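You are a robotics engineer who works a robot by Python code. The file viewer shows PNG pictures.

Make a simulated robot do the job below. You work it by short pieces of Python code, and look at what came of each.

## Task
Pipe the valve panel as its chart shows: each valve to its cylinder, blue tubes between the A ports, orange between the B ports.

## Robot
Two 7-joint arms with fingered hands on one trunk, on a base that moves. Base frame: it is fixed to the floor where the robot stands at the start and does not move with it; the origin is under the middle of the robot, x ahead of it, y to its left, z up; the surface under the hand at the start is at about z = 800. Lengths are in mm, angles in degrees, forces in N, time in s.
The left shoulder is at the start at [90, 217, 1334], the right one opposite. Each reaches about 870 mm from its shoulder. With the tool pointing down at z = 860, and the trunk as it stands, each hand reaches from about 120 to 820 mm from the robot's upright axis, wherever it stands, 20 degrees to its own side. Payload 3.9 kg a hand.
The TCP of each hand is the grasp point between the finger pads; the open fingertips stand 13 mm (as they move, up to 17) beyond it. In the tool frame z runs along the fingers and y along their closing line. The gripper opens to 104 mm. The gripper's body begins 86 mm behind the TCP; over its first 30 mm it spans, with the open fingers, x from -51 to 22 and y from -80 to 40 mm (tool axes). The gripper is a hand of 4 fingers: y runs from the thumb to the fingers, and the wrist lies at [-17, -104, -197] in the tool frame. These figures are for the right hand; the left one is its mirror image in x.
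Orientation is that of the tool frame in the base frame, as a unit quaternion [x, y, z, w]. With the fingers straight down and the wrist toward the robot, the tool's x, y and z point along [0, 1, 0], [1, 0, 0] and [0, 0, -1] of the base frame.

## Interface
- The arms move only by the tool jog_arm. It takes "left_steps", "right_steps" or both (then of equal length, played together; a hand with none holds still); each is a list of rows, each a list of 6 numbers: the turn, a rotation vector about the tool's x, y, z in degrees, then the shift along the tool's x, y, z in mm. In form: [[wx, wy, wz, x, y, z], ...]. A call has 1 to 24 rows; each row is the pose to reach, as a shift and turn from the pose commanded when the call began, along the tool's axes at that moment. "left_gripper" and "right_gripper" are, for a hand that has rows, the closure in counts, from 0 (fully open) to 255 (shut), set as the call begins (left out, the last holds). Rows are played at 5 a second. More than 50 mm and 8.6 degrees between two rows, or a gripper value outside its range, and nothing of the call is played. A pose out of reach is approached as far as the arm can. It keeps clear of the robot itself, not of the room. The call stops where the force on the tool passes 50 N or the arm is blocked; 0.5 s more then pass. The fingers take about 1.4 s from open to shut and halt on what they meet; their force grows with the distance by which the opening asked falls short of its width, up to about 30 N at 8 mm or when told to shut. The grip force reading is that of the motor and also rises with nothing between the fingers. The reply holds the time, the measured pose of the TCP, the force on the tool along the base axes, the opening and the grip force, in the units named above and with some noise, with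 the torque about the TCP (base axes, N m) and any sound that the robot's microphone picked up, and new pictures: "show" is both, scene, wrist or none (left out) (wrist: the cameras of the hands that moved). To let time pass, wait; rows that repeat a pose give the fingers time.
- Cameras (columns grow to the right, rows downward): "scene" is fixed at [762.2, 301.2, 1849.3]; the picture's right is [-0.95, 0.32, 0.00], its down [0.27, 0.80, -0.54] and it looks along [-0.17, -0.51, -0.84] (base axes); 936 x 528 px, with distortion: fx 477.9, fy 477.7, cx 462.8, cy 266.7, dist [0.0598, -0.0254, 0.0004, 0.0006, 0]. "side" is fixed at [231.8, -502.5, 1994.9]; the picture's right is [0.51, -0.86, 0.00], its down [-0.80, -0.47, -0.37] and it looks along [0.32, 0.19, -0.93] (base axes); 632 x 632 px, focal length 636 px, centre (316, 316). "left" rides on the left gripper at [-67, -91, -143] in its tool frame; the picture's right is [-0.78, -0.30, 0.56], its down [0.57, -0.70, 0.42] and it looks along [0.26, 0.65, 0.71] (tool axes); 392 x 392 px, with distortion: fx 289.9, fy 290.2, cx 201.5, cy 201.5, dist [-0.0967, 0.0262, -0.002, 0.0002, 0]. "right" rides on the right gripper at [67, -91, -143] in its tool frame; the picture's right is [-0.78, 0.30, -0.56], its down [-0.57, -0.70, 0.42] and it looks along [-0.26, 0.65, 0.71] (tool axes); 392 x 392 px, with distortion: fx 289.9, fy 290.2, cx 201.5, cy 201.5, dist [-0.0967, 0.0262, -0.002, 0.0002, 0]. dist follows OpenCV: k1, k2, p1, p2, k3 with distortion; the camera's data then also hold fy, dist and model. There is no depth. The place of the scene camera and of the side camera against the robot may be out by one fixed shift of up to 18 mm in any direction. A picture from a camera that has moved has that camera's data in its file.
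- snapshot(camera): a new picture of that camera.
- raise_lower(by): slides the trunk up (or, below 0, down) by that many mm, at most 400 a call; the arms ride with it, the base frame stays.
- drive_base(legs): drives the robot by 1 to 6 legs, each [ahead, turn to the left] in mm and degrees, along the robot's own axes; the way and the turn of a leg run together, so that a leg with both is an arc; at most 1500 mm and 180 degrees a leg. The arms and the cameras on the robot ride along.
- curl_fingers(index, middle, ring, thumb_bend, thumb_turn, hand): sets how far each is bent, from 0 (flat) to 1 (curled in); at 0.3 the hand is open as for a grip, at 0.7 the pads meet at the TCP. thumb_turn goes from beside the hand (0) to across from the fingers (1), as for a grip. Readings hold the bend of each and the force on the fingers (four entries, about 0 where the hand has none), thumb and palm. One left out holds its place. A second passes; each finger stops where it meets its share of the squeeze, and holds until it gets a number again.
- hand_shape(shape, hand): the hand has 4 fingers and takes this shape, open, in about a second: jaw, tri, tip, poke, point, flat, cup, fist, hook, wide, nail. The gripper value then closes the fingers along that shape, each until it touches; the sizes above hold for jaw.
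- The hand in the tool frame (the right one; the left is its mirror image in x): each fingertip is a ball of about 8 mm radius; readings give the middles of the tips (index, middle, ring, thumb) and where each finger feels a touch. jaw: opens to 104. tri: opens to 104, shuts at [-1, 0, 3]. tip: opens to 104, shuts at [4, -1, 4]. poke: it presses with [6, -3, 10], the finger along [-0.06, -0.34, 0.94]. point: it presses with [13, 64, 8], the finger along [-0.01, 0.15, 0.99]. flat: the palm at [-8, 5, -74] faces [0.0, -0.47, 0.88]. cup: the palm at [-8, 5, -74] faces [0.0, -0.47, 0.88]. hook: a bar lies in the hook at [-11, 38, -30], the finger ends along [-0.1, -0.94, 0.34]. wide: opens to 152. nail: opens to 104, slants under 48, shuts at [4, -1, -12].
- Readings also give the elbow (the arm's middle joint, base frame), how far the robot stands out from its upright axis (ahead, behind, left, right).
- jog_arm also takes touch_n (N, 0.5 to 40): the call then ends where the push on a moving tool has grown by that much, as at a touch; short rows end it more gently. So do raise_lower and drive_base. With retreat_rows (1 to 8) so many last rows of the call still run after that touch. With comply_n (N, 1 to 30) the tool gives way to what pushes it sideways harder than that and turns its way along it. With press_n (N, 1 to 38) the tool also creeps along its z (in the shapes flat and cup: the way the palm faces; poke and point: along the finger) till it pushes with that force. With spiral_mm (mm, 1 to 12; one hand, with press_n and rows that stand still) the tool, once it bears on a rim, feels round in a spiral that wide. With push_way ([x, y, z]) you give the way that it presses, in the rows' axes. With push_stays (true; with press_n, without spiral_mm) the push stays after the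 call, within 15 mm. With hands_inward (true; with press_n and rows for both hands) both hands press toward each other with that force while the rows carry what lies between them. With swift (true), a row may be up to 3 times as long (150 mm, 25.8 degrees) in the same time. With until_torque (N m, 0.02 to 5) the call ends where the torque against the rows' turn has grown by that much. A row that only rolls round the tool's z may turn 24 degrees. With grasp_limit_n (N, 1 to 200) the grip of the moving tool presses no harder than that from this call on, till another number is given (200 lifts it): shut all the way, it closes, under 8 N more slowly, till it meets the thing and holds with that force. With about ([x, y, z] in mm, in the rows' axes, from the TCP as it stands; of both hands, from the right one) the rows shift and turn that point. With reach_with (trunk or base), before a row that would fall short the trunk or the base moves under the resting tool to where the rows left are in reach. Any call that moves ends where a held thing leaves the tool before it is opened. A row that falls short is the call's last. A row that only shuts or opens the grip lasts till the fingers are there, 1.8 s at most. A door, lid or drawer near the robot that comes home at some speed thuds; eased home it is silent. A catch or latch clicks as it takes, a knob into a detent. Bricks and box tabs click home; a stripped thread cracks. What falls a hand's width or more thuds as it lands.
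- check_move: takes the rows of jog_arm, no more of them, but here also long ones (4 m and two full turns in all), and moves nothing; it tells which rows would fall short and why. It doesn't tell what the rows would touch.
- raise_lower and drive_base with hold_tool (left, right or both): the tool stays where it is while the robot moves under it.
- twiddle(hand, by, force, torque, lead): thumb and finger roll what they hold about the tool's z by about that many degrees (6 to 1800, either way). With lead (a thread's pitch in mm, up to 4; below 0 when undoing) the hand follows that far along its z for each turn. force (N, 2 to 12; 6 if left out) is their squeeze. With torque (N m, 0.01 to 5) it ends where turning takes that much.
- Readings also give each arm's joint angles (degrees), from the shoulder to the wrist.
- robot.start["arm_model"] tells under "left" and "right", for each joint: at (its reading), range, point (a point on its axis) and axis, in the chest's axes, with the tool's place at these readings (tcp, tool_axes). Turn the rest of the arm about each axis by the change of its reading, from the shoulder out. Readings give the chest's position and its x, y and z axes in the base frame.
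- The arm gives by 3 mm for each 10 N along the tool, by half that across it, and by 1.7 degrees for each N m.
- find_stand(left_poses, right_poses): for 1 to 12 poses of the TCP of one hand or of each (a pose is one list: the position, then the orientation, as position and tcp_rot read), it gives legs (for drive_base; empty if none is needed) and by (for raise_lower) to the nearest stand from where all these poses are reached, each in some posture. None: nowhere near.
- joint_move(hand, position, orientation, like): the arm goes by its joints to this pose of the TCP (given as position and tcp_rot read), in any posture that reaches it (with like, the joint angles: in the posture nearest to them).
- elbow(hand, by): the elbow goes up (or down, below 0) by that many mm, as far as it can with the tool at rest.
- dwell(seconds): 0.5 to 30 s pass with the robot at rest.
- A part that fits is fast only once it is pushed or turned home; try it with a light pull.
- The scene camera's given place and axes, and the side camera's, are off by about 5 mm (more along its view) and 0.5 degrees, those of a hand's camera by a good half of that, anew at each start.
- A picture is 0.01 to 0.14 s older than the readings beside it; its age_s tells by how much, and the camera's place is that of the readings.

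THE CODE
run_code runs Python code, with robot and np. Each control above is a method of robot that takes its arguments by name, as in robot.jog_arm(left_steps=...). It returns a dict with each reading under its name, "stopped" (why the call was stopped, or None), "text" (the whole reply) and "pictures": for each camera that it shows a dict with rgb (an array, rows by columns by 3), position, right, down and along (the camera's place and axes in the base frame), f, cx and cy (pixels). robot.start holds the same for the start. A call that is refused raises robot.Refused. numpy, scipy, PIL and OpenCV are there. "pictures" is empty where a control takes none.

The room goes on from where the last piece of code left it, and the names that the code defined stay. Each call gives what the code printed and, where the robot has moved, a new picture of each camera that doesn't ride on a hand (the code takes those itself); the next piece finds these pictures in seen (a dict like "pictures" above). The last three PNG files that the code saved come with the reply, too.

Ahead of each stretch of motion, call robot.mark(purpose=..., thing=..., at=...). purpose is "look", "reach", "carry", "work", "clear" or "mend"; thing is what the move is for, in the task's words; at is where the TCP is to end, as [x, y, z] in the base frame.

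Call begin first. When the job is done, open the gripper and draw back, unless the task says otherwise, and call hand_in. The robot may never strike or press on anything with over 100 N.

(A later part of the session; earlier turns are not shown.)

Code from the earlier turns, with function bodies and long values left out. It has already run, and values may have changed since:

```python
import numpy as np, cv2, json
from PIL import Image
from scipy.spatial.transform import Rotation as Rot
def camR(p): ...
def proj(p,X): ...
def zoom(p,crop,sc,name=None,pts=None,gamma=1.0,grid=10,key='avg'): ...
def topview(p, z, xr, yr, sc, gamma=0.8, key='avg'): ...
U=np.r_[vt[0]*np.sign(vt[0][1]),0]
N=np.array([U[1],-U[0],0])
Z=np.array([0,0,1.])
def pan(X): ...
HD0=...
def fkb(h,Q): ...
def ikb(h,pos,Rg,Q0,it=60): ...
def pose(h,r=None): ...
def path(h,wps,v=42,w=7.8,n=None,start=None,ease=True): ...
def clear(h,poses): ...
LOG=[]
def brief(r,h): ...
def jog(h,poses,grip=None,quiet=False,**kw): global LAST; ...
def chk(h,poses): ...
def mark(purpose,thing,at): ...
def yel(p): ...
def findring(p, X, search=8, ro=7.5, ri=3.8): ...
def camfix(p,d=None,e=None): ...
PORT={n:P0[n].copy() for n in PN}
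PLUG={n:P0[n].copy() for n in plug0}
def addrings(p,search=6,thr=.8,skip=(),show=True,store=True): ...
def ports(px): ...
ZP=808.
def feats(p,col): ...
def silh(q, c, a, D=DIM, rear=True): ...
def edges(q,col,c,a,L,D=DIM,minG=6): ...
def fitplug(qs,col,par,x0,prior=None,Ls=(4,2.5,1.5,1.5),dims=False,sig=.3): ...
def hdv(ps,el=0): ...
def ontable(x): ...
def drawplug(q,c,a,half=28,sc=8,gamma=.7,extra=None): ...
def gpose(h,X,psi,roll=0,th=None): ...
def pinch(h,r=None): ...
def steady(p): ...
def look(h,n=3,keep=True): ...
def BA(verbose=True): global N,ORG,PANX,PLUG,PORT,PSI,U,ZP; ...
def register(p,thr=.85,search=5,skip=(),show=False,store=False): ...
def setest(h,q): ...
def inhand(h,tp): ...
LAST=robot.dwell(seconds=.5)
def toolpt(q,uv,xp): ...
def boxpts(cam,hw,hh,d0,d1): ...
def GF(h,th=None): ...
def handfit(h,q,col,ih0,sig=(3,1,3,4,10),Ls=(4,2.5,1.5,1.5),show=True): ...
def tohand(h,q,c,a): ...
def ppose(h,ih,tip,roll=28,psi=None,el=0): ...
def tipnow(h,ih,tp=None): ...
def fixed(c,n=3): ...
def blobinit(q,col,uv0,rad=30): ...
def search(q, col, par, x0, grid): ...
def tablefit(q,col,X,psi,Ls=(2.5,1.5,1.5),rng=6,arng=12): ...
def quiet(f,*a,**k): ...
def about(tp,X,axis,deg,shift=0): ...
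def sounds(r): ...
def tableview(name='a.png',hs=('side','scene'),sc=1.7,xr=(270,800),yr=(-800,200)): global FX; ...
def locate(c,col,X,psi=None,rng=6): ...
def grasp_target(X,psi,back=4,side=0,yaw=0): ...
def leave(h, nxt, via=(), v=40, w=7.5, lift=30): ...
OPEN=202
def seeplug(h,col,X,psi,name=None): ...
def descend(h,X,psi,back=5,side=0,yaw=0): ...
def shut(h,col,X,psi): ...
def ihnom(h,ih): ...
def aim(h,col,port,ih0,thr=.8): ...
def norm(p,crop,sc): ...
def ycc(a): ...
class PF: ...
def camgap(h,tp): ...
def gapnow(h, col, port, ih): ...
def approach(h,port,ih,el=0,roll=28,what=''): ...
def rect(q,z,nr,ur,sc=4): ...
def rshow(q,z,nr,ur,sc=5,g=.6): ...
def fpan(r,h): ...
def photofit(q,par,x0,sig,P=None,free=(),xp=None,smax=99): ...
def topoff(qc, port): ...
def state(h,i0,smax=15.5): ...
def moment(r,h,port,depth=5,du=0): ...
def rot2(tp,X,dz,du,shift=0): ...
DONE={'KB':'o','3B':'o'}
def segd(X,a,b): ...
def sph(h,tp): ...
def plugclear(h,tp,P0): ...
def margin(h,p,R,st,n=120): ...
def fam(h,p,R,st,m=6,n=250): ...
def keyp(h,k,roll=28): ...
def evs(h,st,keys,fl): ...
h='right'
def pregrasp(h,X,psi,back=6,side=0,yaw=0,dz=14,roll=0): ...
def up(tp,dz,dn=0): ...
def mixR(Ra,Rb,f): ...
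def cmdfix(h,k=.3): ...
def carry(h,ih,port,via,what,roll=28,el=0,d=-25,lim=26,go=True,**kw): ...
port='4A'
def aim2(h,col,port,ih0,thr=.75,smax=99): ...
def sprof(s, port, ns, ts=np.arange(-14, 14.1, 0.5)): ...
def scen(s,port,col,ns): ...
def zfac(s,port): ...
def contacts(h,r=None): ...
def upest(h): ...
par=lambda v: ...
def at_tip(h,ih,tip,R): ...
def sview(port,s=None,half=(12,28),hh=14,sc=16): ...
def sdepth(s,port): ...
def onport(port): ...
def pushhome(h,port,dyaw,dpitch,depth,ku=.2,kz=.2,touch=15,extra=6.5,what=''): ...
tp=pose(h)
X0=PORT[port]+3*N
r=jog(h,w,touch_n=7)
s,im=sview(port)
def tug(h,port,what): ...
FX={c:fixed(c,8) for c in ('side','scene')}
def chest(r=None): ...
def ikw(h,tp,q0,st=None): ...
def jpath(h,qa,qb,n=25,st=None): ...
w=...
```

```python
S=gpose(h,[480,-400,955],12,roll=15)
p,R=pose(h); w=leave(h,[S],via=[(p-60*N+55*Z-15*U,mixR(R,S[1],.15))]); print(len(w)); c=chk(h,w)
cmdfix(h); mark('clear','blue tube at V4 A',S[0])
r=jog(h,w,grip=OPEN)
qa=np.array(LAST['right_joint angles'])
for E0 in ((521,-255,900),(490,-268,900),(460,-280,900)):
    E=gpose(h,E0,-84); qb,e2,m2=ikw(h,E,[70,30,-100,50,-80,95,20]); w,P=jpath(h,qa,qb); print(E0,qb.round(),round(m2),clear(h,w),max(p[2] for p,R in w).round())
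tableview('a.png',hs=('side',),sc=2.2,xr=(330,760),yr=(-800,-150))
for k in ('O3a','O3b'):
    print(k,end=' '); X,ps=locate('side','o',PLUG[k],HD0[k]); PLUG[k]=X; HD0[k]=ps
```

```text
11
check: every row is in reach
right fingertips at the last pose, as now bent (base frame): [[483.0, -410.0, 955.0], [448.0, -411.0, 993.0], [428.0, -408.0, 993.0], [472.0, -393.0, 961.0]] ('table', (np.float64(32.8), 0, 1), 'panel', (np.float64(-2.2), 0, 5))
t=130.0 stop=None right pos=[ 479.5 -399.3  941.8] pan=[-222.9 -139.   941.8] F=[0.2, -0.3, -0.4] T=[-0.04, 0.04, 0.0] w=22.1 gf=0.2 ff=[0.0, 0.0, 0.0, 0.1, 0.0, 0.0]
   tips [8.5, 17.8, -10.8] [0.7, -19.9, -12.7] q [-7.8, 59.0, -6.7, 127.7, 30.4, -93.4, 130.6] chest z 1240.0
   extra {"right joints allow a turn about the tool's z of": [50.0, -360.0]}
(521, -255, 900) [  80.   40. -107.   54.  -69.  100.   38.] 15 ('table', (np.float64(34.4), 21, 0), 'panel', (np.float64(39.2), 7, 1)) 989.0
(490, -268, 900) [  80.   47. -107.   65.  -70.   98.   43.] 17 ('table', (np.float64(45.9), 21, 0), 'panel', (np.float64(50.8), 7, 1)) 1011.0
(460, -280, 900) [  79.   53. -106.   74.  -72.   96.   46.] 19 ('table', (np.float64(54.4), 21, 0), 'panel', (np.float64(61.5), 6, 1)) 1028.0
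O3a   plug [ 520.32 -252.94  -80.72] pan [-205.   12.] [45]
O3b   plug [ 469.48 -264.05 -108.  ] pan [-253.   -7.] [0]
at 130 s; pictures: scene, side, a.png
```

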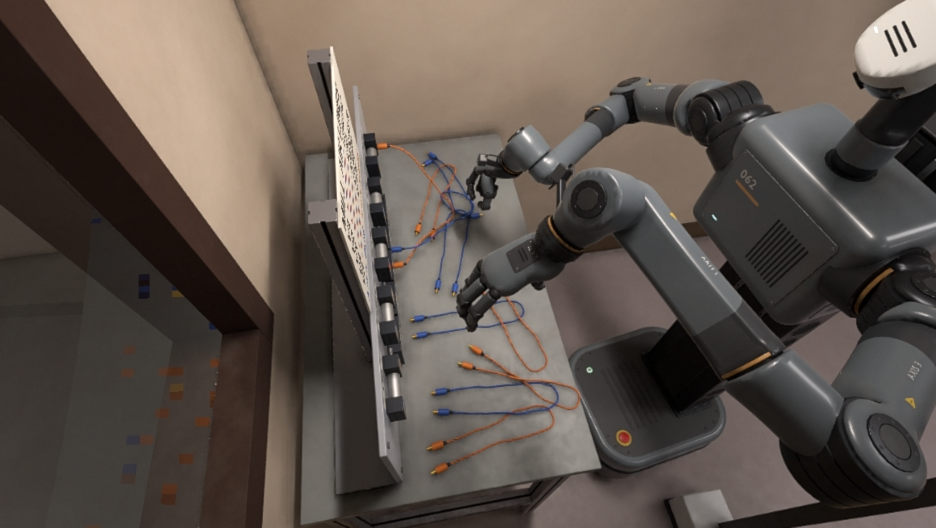

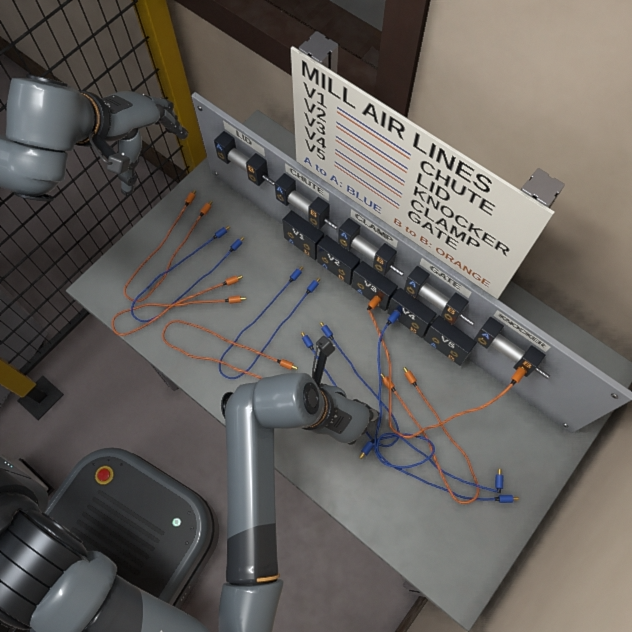

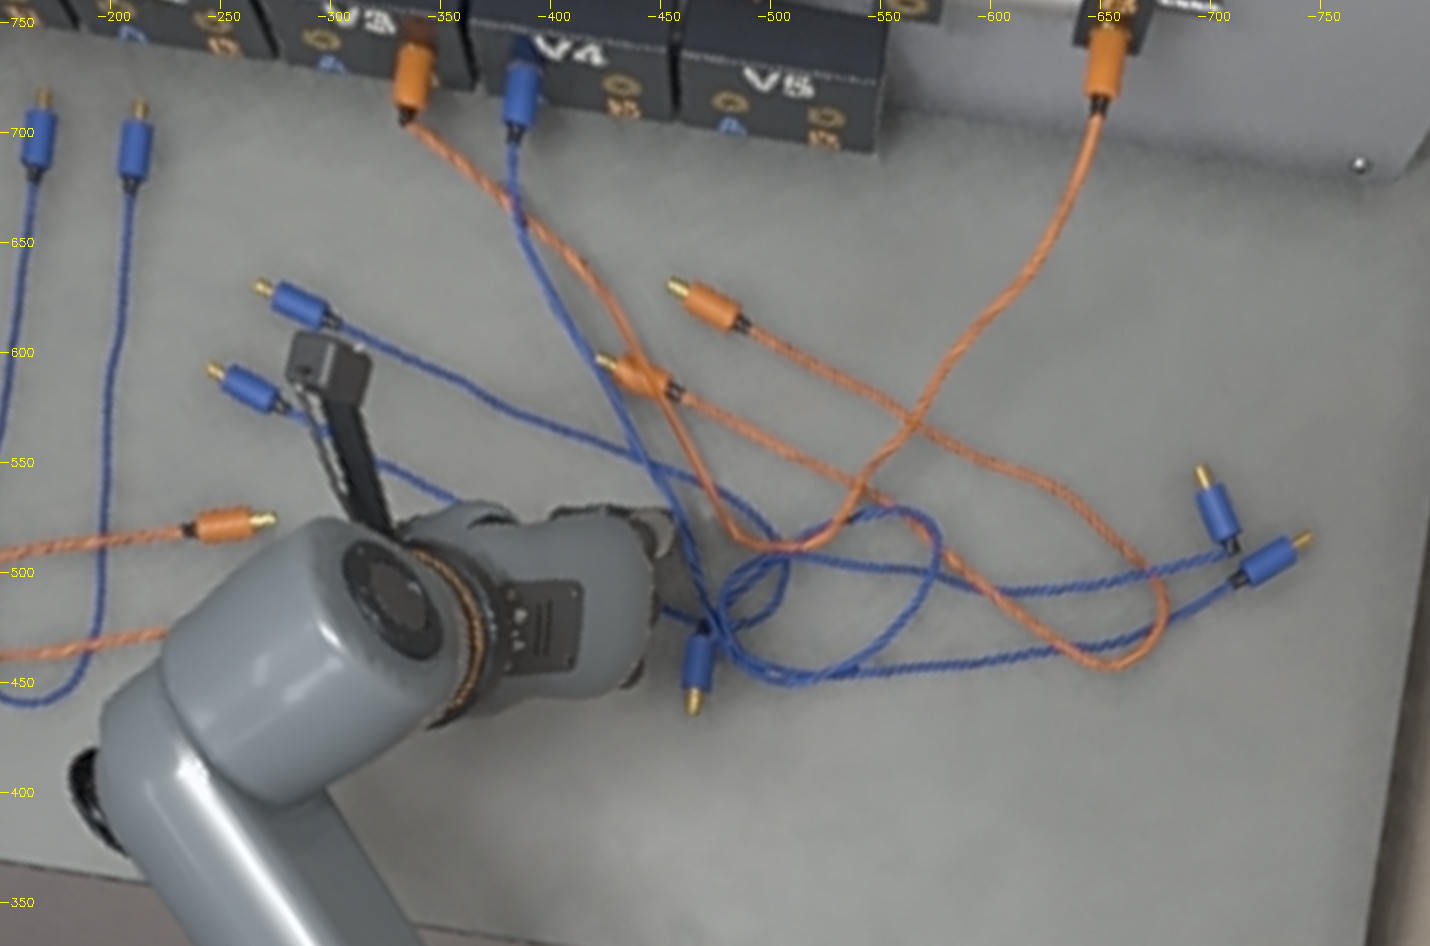

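```python
PLUG['O3b']=np.array([476,-260,ZP]); HD0['O3b']=-84
def jmove(h,tp,like):
    global LAST
    r=robot.joint_move(hand=h,position=[round(float(v),1) for v in tp[0]],orientation=Rot.from_matrix(tp[1]).as_quat().round(4).tolist(),like=[round(float(v),1) for v in like])
    LAST=r; LOG.append({k:v for k,v in r.items() if k!='pictures'}); brief(r,h); return r
X,psi=PLUG['O3a'],-82.5
E=gpose(h,(500,-258,900),psi); qb,e2,m2=ikw(h,E,[70,30,-100,50,-80,95,20])
tgt=pregrasp(h,X,psi,back=5)
mark('reach','orange tube plug for V4 B',tgt[0])
r=jmove(h,E,qb)
w=path(h,[up(tgt,25),tgt],v=35); c=chk(h,w)
if c['text'].startswith('every row'):
    r=jog(h,w)
    q,X,psi=seeplug(h,'o',X,psi)
    print('pinch off',(pinch(h)-grasp_target(X,psi,5)[0]).round(1))
    Image.fromarray(np.hstack([drawplug(q,X,hdv(psi),half=45,sc=6,gamma=.55),cv2.resize(q['rgb'],(540,540))])).save('a.png')
```

```text
t=134.6 stop=None right pos=[ 498.5 -259.8  886.5] pan=[-225.4    1.8  886.5] F=[0.5, 0.4, -0.3] T=[0.02, 0.01, 0.0] w=22.1 gf=0.1 ff=[0.0, 0.0, 0.1, 0.0, 0.1, 0.0]
   tips [8.5, 17.8, -10.8] [0.7, -19.9, -12.7] q [79.7, 44.4, -106.6, 61.8, -70.6, 98.1, 40.8] chest z 1243.3
check: every row is in reach
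right fingertips at the last pose, as now bent (base frame): [[499.0, -250.0, 822.0], [521.0, -219.0, 847.0], [527.0, -199.0, 847.0], [538.0, -245.0, 823.0]] ('table', (np.float64(13.2), 3, 0), 'panel', (np.float64(70.0), 2, 17))
t=136.1 stop=None right pos=[ 518.5 -246.9  809.3] pan=[-207.6   17.6  809.3] F=[-0.2, 0.7, 0.2] T=[-0.04, -0.05, 0.01] w=22.1 gf=0.0 ff=[0.1, 0.0, 0.0, 0.0, 0.1, 0.0]
   tips [8.5, 17.8, -10.8] [0.7, -19.9, -12.7] q [71.8, 29.4, -107.9, 38.8, -71.4, 96.2, 33.3] chest z 1243.3
   extra {"right joints allow a turn about the tool's z of": [110.0, -220.0]}
  no rings
  plug [ 521.96 -254.61  -80.66] pan [-203.   10.] [39]
pinch off [-0.8  3.7 13.6]
at 136 s; pictures: scene, side, a.png
```

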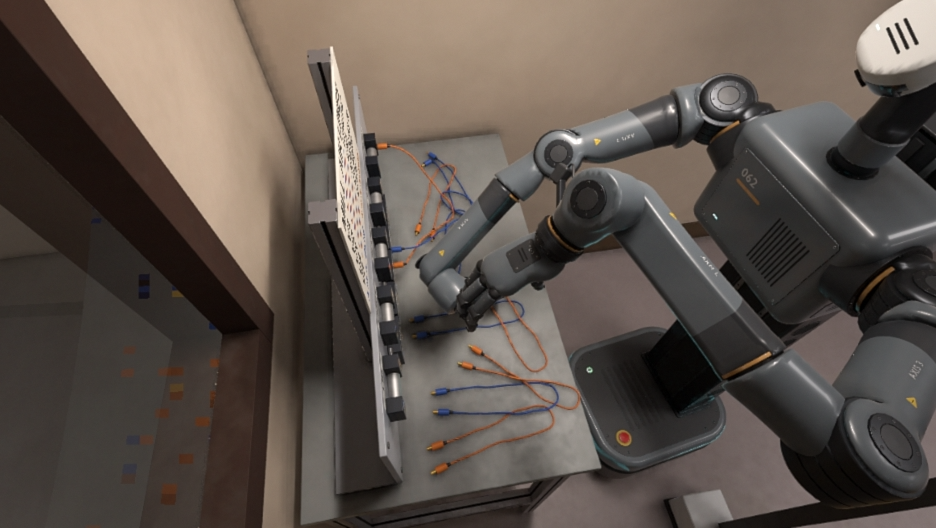

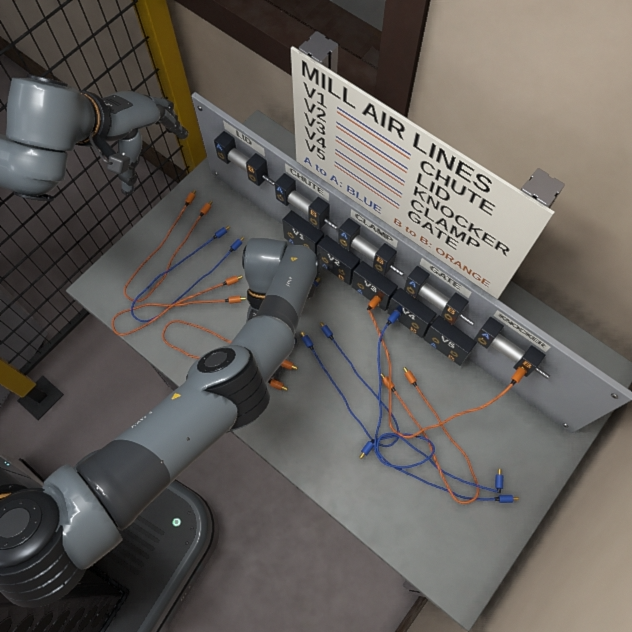

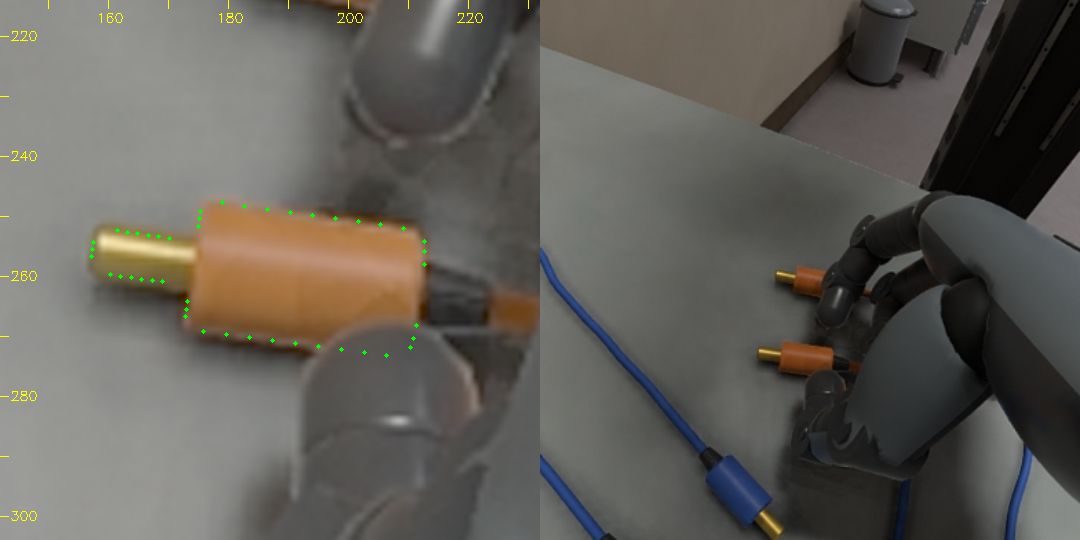

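```python
def shut2(h,col,X,psi,lim=14,press=5.5,rows=4):
    p,R=pose(h); dn=(R.T@(-Z)).round(3).tolist()
    r=jog(h,[(p,R)]*rows,grip=255,grasp_limit_n=lim,press_n=press,push_way=dn)
    V=look(h,2); q=camfix(V); q['tp']=V['tcp']; setest(h,q)
    X,psi=tablefit(q,col,X,psi,rng=4.5,arng=12); ih=tohand(h,q,X,hdv(psi)); print('  gripped',ih.round(2),contacts(h))
    return q,ih,drawplug(q,X,hdv(psi),half=45,sc=6,gamma=.55)
r=descend(h,X,psi,back=5,side=.8); print(contacts(h))
if pinch(h)[2]-ZP<2.5 and (r['right_touch'][0] is None or contacts(h)[0][1]>-20):
    q,ih,im=shut2(h,'o',X,psi)
    Image.fromarray(im).save('a.png')
```

```text
t=138.2 stop=stopped in row 8 (right hand): the force on the tool changed by as much as was asked; the commanded pose now lies on the row's line, as far along as the tool got right pos=[ 521.6 -250.8  796.1] pan=[-203.9   14.2  796.1] F=[0.1, -0.5, 0.7] T=[0.01, 0.01, 0.01] w=21.6 gf=0.2 ff=[0.0, 0.0, 0.1, 0.0, 0.5, 0.0]
   tips [8.5, 17.8, -10.8] [1.3, -18.4, -14.1] q [70.6, 27.9, -108.4, 36.2, -72.2, 95.0, 30.5] chest z 1243.3
   extra {'right_touch': [None, None, None, [-3.7, -11.5, -6.2]], "right joints allow a turn about the tool's z of": [110.0, -220.0], 'stopped in row 8 (right hand)': "the force on the tool changed by as much as was asked; the commanded pose now lies on the row's line, as far along as the tool got"}
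   pinch height over plug axis 0.8 off [ 0.9 -0.5]
[None, array([-2.9, 10.8, -8.3])]
t=140.3 stop=None right pos=[ 521.2 -250.6  796. ] pan=[-204.4   14.3  796. ] F=[1.4, -0.9, 5.6] T=[0.07, -0.07, -0.07] w=7.3 gf=14.1 ff=[12.3, 0.0, 0.0, 0.0, 19.0, 0.1]
   tips [8.3, 7.7, -11.6] [-0.2, -13.8, -14.1] q [70.6, 28.0, -108.3, 36.3, -72.3, 94.9, 30.6] chest z 1243.3
   extra {'left_mean force': [0.07, -0.02, 0.1], 'right_mean force': [1.39, -1.53, 6.18], 'right_touch': [[6.1, 3.8, -11.8], None, None, [-0.7, -7.7, -10.2]], "right joints allow a turn about the tool's z of": [110.0, -230.0]}
  plug [ 525.87 -253.69  -75.75] pan [-199.   12.] [36]
  gripped [ 4.29  3.04 -0.18  4.95  0.06] [array([ 0.3, -6. , -0.1]), array([-2.7,  6.6, -3.7])]
at 140 s; pictures: scene, side, a.png
```

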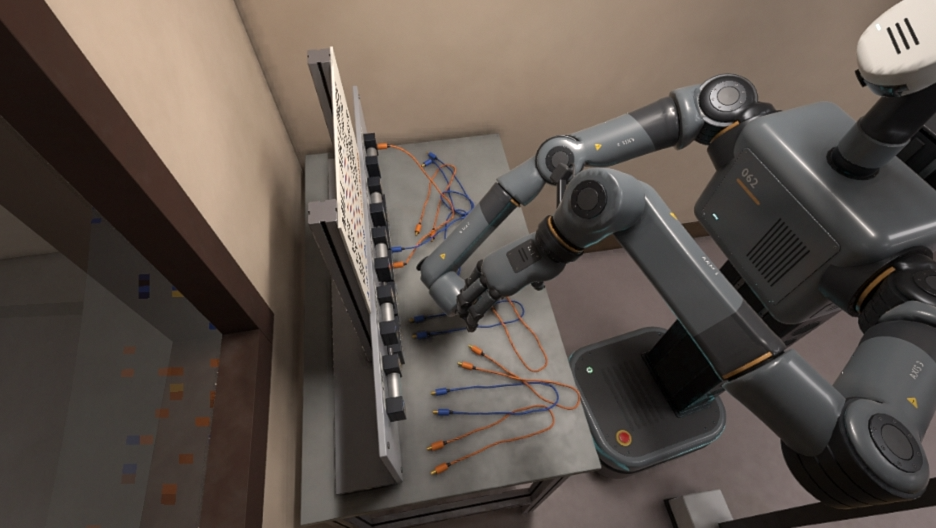

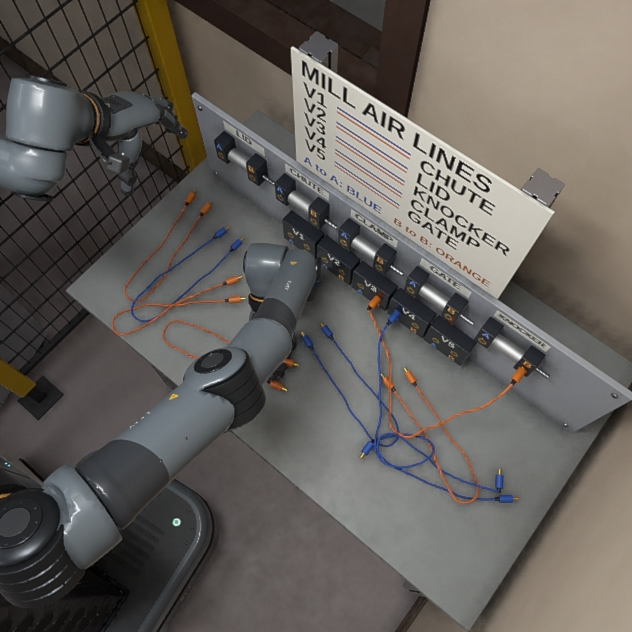

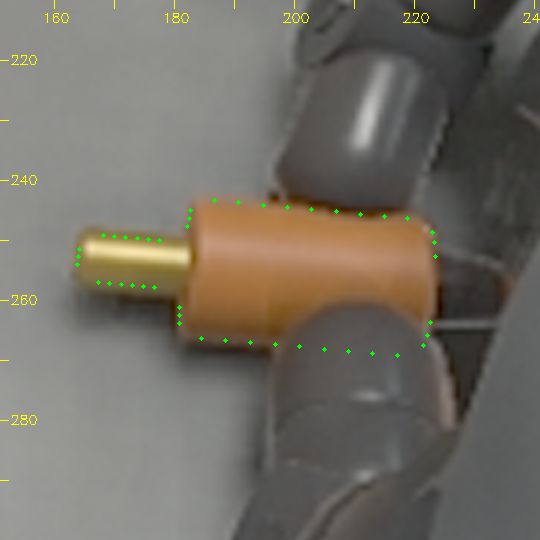

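```python
port='4B'; ih=np.array([4.3,2.3,-.7,5,0]); p,R=pose(h)
r=carry(h,ih,port,[(p+[-4,-18,50],.03),((510,-380,885),.45)],'orange tube to V4 B',lim=15)
print(contacts(h)); ih[2]=upest(h)
q,ih,im=aim2(h,'o',port,ih); Image.fromarray(im).save('a.png')
```

```text
14
check: every row is in reach
right fingertips at the last pose, as now bent (base frame): [[646.0, -439.0, 850.0], [615.0, -433.0, 888.0], [598.0, -422.0, 890.0], [648.0, -418.0, 861.0]] ('table', (np.float64(3.3), 0, 0), 'panel', (np.float64(22.7), 13, 18))
t=143.6 stop=None right pos=[ 650.5 -424.7  843.2] pan=[ -50.  -138.   843.2] F=[-0.6, 0.2, 0.2] T=[-0.04, 0.0, -0.03] w=5.9 gf=7.1 ff=[11.2, 0.1, 0.1, 0.0, 10.7, 0.0]
   tips [8.3, 7.7, -11.6] [-1.6, -14.6, -14.0] q [69.2, 63.0, -100.3, 54.1, -82.9, 53.5, -45.7] chest z 1243.3
   extra {'right_touch': [[5.7, 2.6, -10.9], None, None, [0.9, -9.0, -11.3]], "right joints allow a turn about the tool's z of": [40.0, -70.0]}
[array([ 0.6, -4.8, -1. ]), array([-1.5,  7.6, -1.9])]
  reg ['5A'] shift [-0.08  0.63 -0.11  0.01  0.    0.  ] res [0.]
  edge [ 4.6  3.1 -1.4  8.2  9. ] photo [ 4.97  2.77 -1.45  6.63  0.39] rms 1.3 
  tip rel port [-23.32   1.45   0.27] axis [1.4 1. ]
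at 144 s; pictures: scene, side, a.png
```

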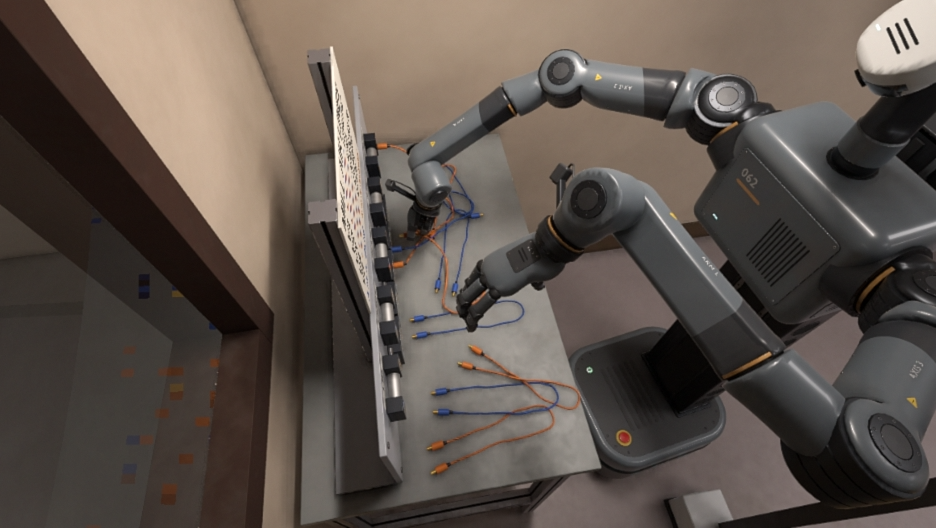

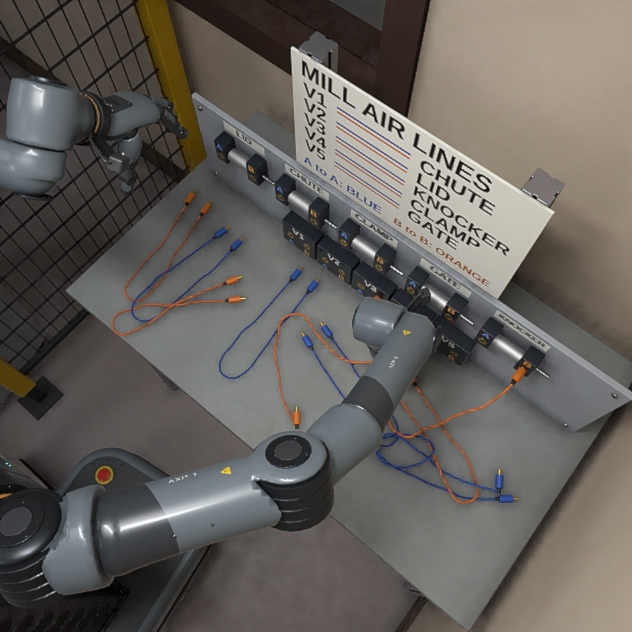

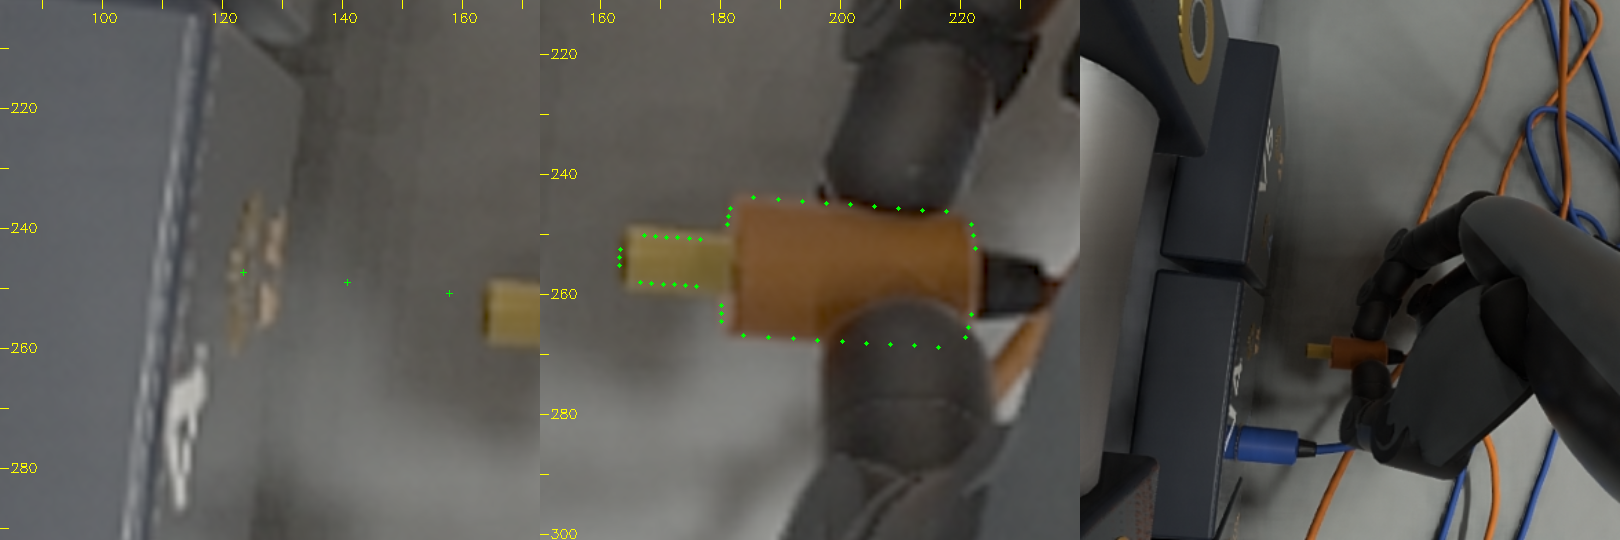

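```python
s,im=sview(port,half=(8,36)); Image.fromarray(im).save('b.png')
print('pin',scen(s,port,'p',[-24,-26,-28,-30,-32])); print('body',scen(s,port,'o',[-36,-38,-40,-42]))
ts,I=sprof(s,port,[-26,-29,-32,-37,-39]); print(I.mean(-1)[:,::2].round().astype(int))
c_,a_=inhand(h,q['tp'])(ih); zf=zfac(s,port)
for n_ in (22.5,17,11.8,8):
    d=(pan(c_+n_*a_)-pan(PORT[port]))[0]; print(n_,d.round(1),'expected apparent',round(d[1]+zf[0]*d[2],1))
print('4A',scen(s,'4A','b',[-6,-10,-14]))
```

```text
pin [(2.3, 41), (2.4, 51), (2.5, 54), (2.5, 51), (2.5, 45)]
body [(1.4, 24), (0.5, 22), (-0.3, 19), (-1.2, 14)]
[[56 55 55 54 54 53 52 51 50 50 50 52 55 59 64 68 71 74 73 69 60 50 42 38 37 37 38 39 40]
 [59 58 57 56 56 55 54 53 51 51 52 53 56 58 59 61 63 66 67 66 60 52 44 39 37 37 38 39 40]
 [61 60 59 58 58 57 56 54 52 50 49 50 51 52 53 54 54 55 55 54 51 47 42 38 37 38 39 40 41]
 [62 61 61 60 60 60 59 57 53 46 38 31 26 23 22 21 21 21 21 20 21 21 23 26 29 34 38 41 42]
 [63 62 61 61 60 60 59 56 52 46 38 31 26 23 22 21 20 20 20 20 20 21 23 25 28 32 35 37 38]]
22.5 [-23.3   1.5   0.3] expected apparent 1.3
17 [-28.8   1.3   0.2] expected apparent 1.2
11.8 [-34.    1.2   0.1] expected apparent 1.1
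8 [-37.8   1.1   0. ] expected apparent 1.1
4A [(-0.4, 61), (-0.3, 62), (-0.2, 61)]
at 144 s; pictures: b.png
```

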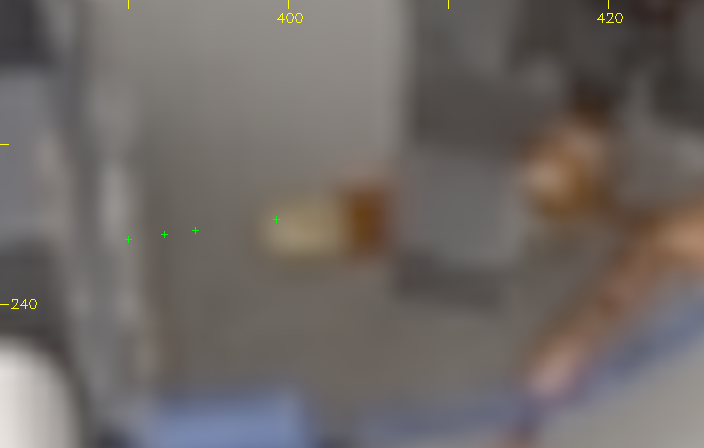

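```python
def approach2(h,port,ih,pf=-2.,roll=28,what='',touch=4,dend=8):
    ihf=ih.copy(); ihf[4]=pf; P0=PORT[port]
    t_,a_=tipnow(h,ih); d0=(t_-P0)@N; R0=pose(h)[1]; Rf=ppose(h,ihf,P0,roll)[1]
    ds=[d for d in(-30,-24,-19,-14,-9.5,-6,-3.5,-1.6,0,1.4,2.8,4.2,5.6,7,8.4) if d0+2.5<d<=dend+.5]; w=[]
    for i,d in enumerate(ds):
        f=min(1,(i+1)/3); Ri=mixR(R0,Rf,f); g=np.clip((d-1.4)/3.5,0,1)
        w.append(at_tip(h,ih*(1-g)+ihf*g,P0+d*N+(1-f)*((t_-P0)-d0*N),Ri))
    pe=ppose(h,ihf,P0+10.7*N,roll); print('  at home',camgap(h,pe),clear(h,[pe]))
    mark('work',what,pe[0])
    return jog(h,w,touch_n=touch),ihf
LAST[h+'_position']=LAST[h+'_position']-2.6*Z
ih[4]=3.3
t_,a_=tipnow(h,ih); print((pan(t_)-pan(PORT[port])).round(1))
r,ihf=approach2(h,port,ih,what='orange tube plug into V4 B'); moment(r,h,port); print(contacts(h))
ihf[2]=upest(h); x,im=state(h,ihf); Image.fromarray(im).save('a.png')
s,im=sview(port); Image.fromarray(im).save('b.png'); sdepth(s,port)
ts,I=sprof(s,port,[-8,-10,-12]); print(I.mean(-1)[:,::2].round().astype(int))
```

```text
[[-23.4   0.9  -1.3]]
  at home ('cam n max', np.float64(18.7), 'z', np.float64(1026.0), np.float64(1056.0), 'u', np.float64(-145.0)) ('table', (np.float64(36.4), 0, 1), 'panel', (np.float64(3.4), 0, 5))
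t=146.8 stop=stopped in row 13 (right hand): the force on the tool changed by as much as was asked; the commanded pose now lies on the row's line, as far along as the tool got right pos=[ 677.3 -431.   846.5] pan=[ -22.6 -140.2  846.5] F=[-0.4, -0.1, 0.0] T=[-0.02, 0.0, 0.01] w=4.7 gf=15.0 ff=[12.8, 0.1, 0.0, 0.0, 12.1, 0.0]
   tips [8.1, 7.8, -10.9] [-0.2, -14.4, -13.2] q [68.7, 57.7, -99.0, 44.8, -81.3, 54.5, -47.4] chest z 1243.3
   extra {'right_touch': [[5.0, 3.2, -6.7], None, None, [2.8, -8.5, -7.2]], "right joints allow a turn about the tool's z of": [30.0, -80.0], 'stopped in row 13 (right hand)': "the force on the tool changed by as much as was asked; the commanded pose now lies on the row's line, as far along as the tool got"}
   F n,u,z [-0.4 -0.2  0. ] moment about tip n,u,z [-21.   0.  15.] []
[array([ 1.6, -5.3, -5.1]), array([ 1.8,  6.6, -4.9])]
   fit [ 3.81  1.41 -5.    6.41 -3.93] 1.2 axis [ 0.8 -1.6] [[ 2.8 -0.7 -1.1]] 11.4
   n  [  1   0  -1  -2  -3  -4  -5  -6  -7  -8  -9 -10 -11 -12 -13 -14 -15 -16 -17]
   R  [49 44 39 35 32 31 31 32 33 35 36 37 38 39 38 37 36 35 34]
   G  [41 36 30 26 22 20 19 18 18 18 18 18 20 21 23 24 26 27 28]
[[44 44 43 42 41 40 39 36 34 31 28 25 22 20 19 20 24 31 36 38 36 31 28 27 29 30 31 32 32]
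 [46 45 45 45 45 46 45 43 39 34 30 27 25 23 21 20 20 20 21 22 21 21 21 22 24 27 29 30 32]
 [48 48 48 49 50 51 51 49 45 40 35 31 28 26 24 22 20 19 18 18 17 18 18 19 20 20 22 24 26]]
at 147 s; pictures: scene, side, a.png, b.png
```

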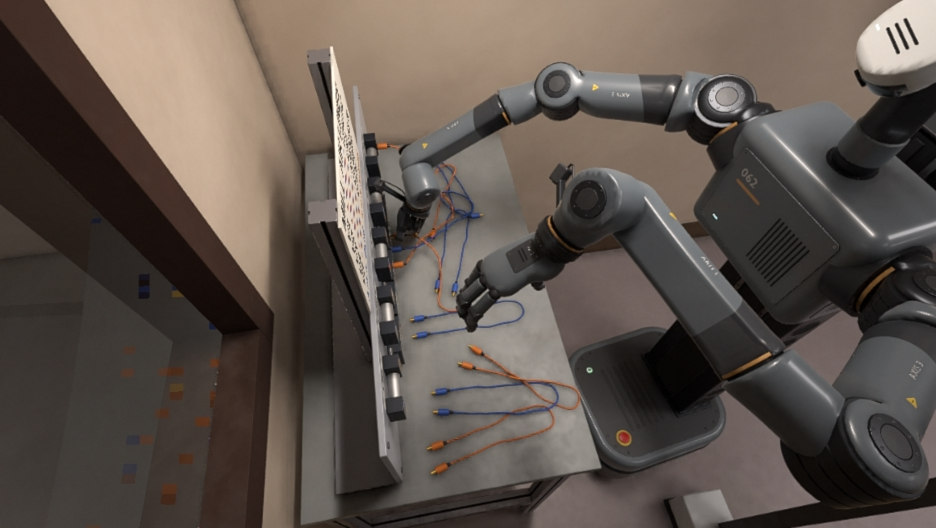

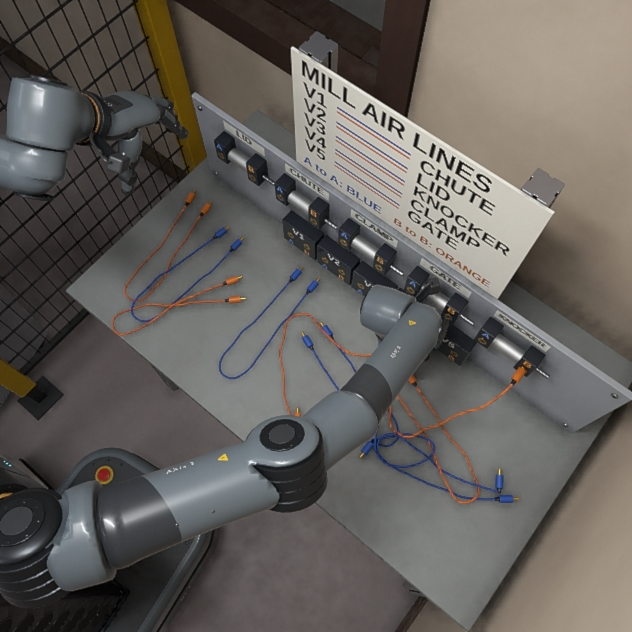

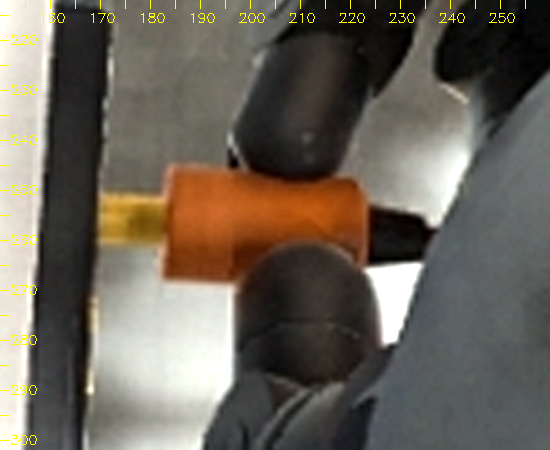

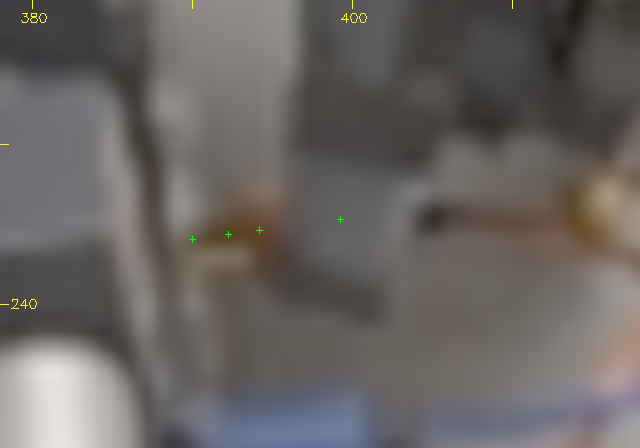

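```python
def srect(s,port,nr=(6,-40),tr=(-18,18),sc=14):
    ns=np.arange(nr[0],nr[1],-1/sc*1.0); ts=np.arange(tr[0],tr[1],1/sc)
    Ng,Tg=np.meshgrid(ns,ts); X=PORT[port]+Ng.reshape(-1,1)*N+Tg.reshape(-1,1)*U
    uv=proj(s,X).reshape(*Ng.shape,2).astype(np.float32); im=cv2.remap(s['avg'],uv[...,0],uv[...,1],cv2.INTER_LANCZOS4)
    im=(255*np.clip(im/np.percentile(im,99.5),0,1)**.8).astype(np.uint8).copy()
    for t in(-7,0,7):
        for n in(0,-5,-10,-15,-20,-25,-30,-35): cv2.drawMarker(im,(int((nr[0]-n)*sc),int((t-tr[0])*sc)),(0,255,0),cv2.MARKER_CROSS,6,1)
    return im
s=fixed('scene',16)
Image.fromarray(np.hstack([srect(s,'4B'),srect(s,'4A')])).save('b.png')
V=look(h,4,keep=False); qc=camfix(V); qc['tp']=V['tcp']
Image.fromarray(zoom(qc,(120,150,280,350),5,gamma=.45,pts=proj(qc,np.array([PORT[k]-d*N for k in('4B','4A') for d in(0,10.7,23.6)])))).save('a.png')
print(PORT['4B'],PORT['4A'],PORT['3B'])
print('pin',scen(s,port,'p',[-1,-3,-5,-7]),'body',scen(s,port,'o',[-8,-10,-12,-14]))
```

```text
[ 699.51579361 -435.22813762  855.36286469] [ 705.91130957 -393.71792953  855.36286469] [ 713.22047068 -346.27769172  855.36286469]
pin [(2.8, 21), (2.7, 24), (2.2, 26), (0.9, 27)] body [(-0.1, 19), (-1.4, 21), (-2.4, 20), (-3.3, 15)]
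at 147 s; pictures: b.png, a.png
```

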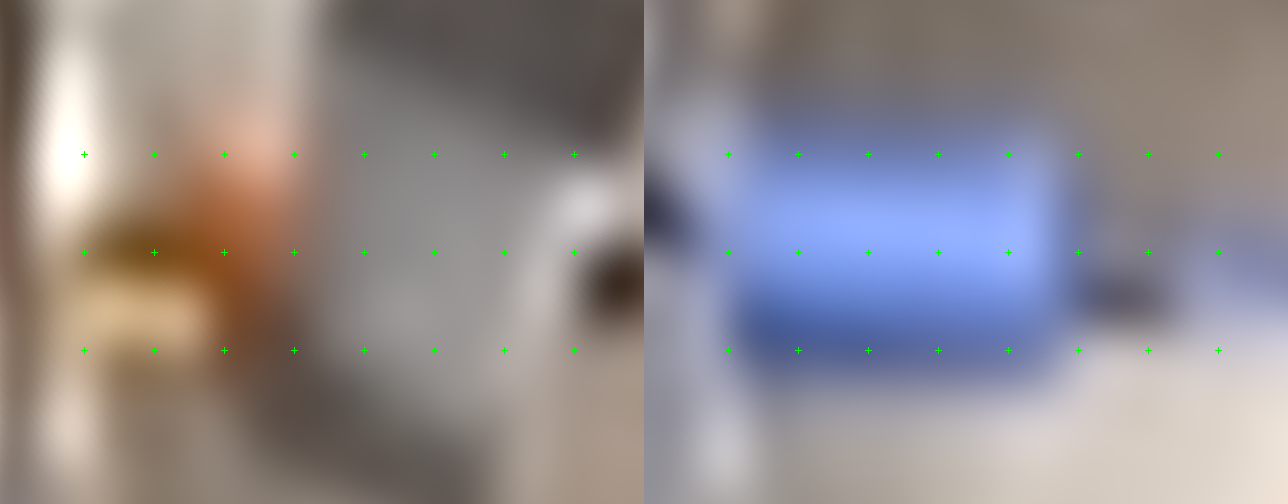

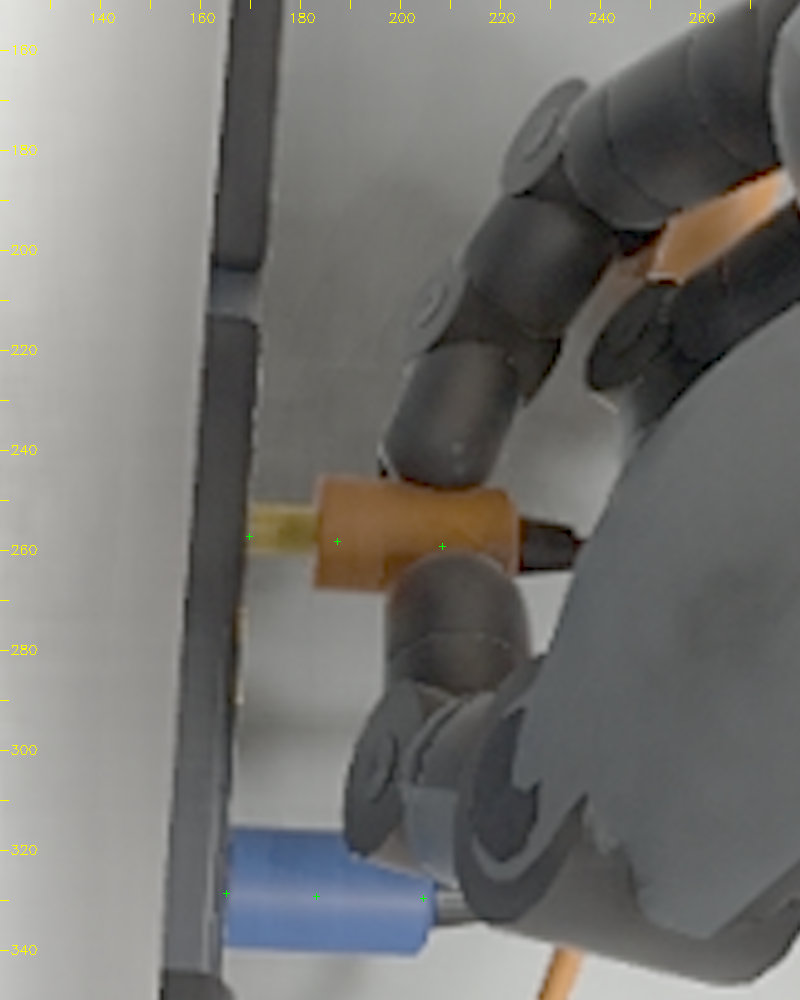

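```python
def upest(h):
    c=contacts(h); m=float((c[0][2]+c[1][2])/2); return m if m>0 else .6*m
tp=pose(h); g=pinch(h)
w=[rot2(tp,g,-2*f,0,s_*N-.8*f*Z) for s_,f in ((.3,.3),(.8,.6),(1.5,1),(2.4,1),(3.4,1),(4.4,1))]
r=jog(h,w,grip=255,grasp_limit_n=28,touch_n=8); moment(r,h,port); print(contacts(h))
x[2]=upest(h); x,im=state(h,x); Image.fromarray(im).save('a.png')
```

```text
t=148.3 stop=None right pos=[ 678.9 -429.3  845.9] pan=[ -21.3 -138.3  845.9] F=[-4.8, 2.4, -0.3] T=[-0.01, -0.03, 0.04] w=3.4 gf=27.8 ff=[23.6, 0.1, 0.0, 0.1, 23.4, 0.0]
   tips [8.1, 7.8, -10.9] [-1.1, -13.8, -12.9] q [68.7, 56.3, -98.9, 42.8, -81.0, 55.4, -46.1] chest z 1243.7
   extra {'right_touch': [[4.3, 3.2, -5.6], None, None, [2.7, -8.8, -6.0]], "right joints allow a turn about the tool's z of": [20.0, -80.0]}
   F n,u,z [-5.1  1.6 -0.3] moment about tip n,u,z [ 9.  9. 11.] []
[array([ 1.4, -5.2, -6.4]), array([ 2.3,  6.9, -6. ])]
   fit [ 2.77  2.   -3.72  3.34 -9.47] 1.7 axis [-1.2 -8. ] [[ 3.9 -0.  -3.3]] 13.6
at 148 s; pictures: scene, side, a.png
```

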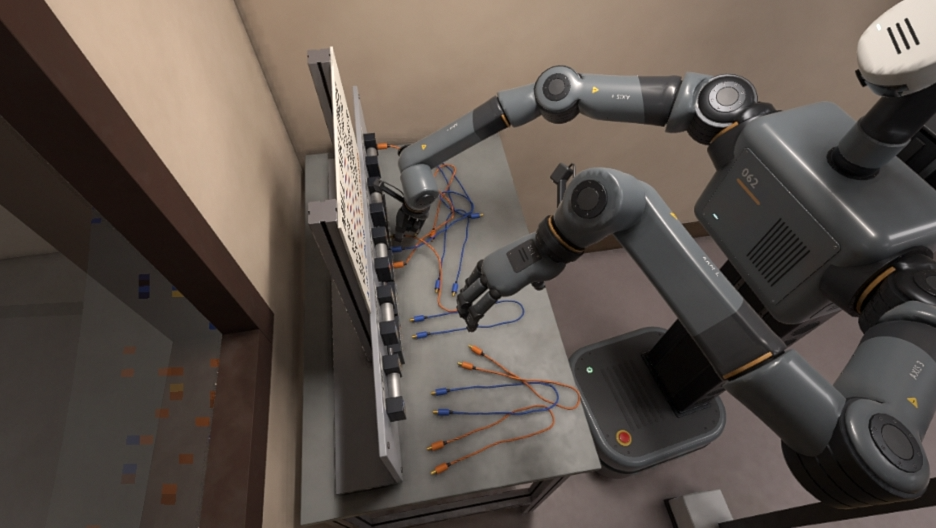

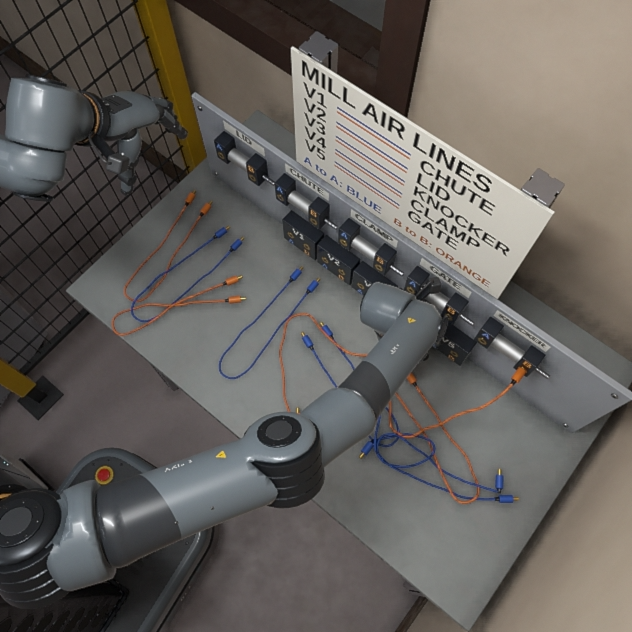

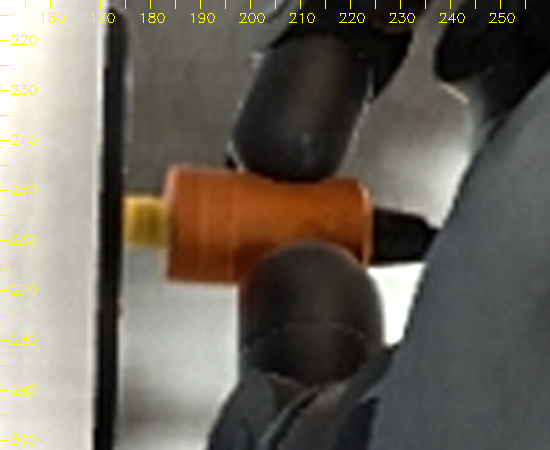

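```python
tp=pose(h); X0=PORT[port]+3*N
w=[rot2(tp,X0,-1.5*min(1,s_/5),0,s_*N+min(s_,7)*(.3*U+.1*Z)) for s_ in np.arange(1.3,12,1.3)]
r=jog(h,w,touch_n=13); moment(r,h,port,depth=8); print(contacts(h),camgap(h,pose(h)))
x,im=state(h,x,smax=12); Image.fromarray(im).save('a.png')
```

```text
t=150.5 stop=None right pos=[ 687.2 -431.4  845.5] pan=[ -12.8 -139.1  845.5] F=[-14.7, 2.2, 2.4] T=[-0.03, -0.12, -0.01] w=2.2 gf=27.9 ff=[27.3, 0.0, 0.1, 0.0, 26.9, 0.0]
   tips [8.1, 7.8, -10.9] [-2.9, -11.7, -14.2] q [68.4, 53.0, -98.4, 37.3, -80.0, 56.8, -47.0] chest z 1244.2
   extra {'right_touch': [[4.1, 4.3, -6.8], None, None, [-0.5, -6.5, -7.1]], "right joints allow a turn about the tool's z of": [20.0, -80.0]}
   F n,u,z [-14.9  -0.1   2.4] moment about tip n,u,z [-7. 73. 20.] []
[array([ 0.5, -6.2, -5.5]), array([-1.5,  5.3, -6.5])] ('cam n max', np.float64(21.9), 'z', np.float64(1028.0), np.float64(1059.0), 'u', np.float64(-146.0))
   fit [  2.42   1.04  -3.72   6.32 -11.04] 0.6 axis [ 0.4 -8.3] [[10.9 -0.5 -3.6]] 21.7
at 150 s; pictures: scene, side, a.png
```

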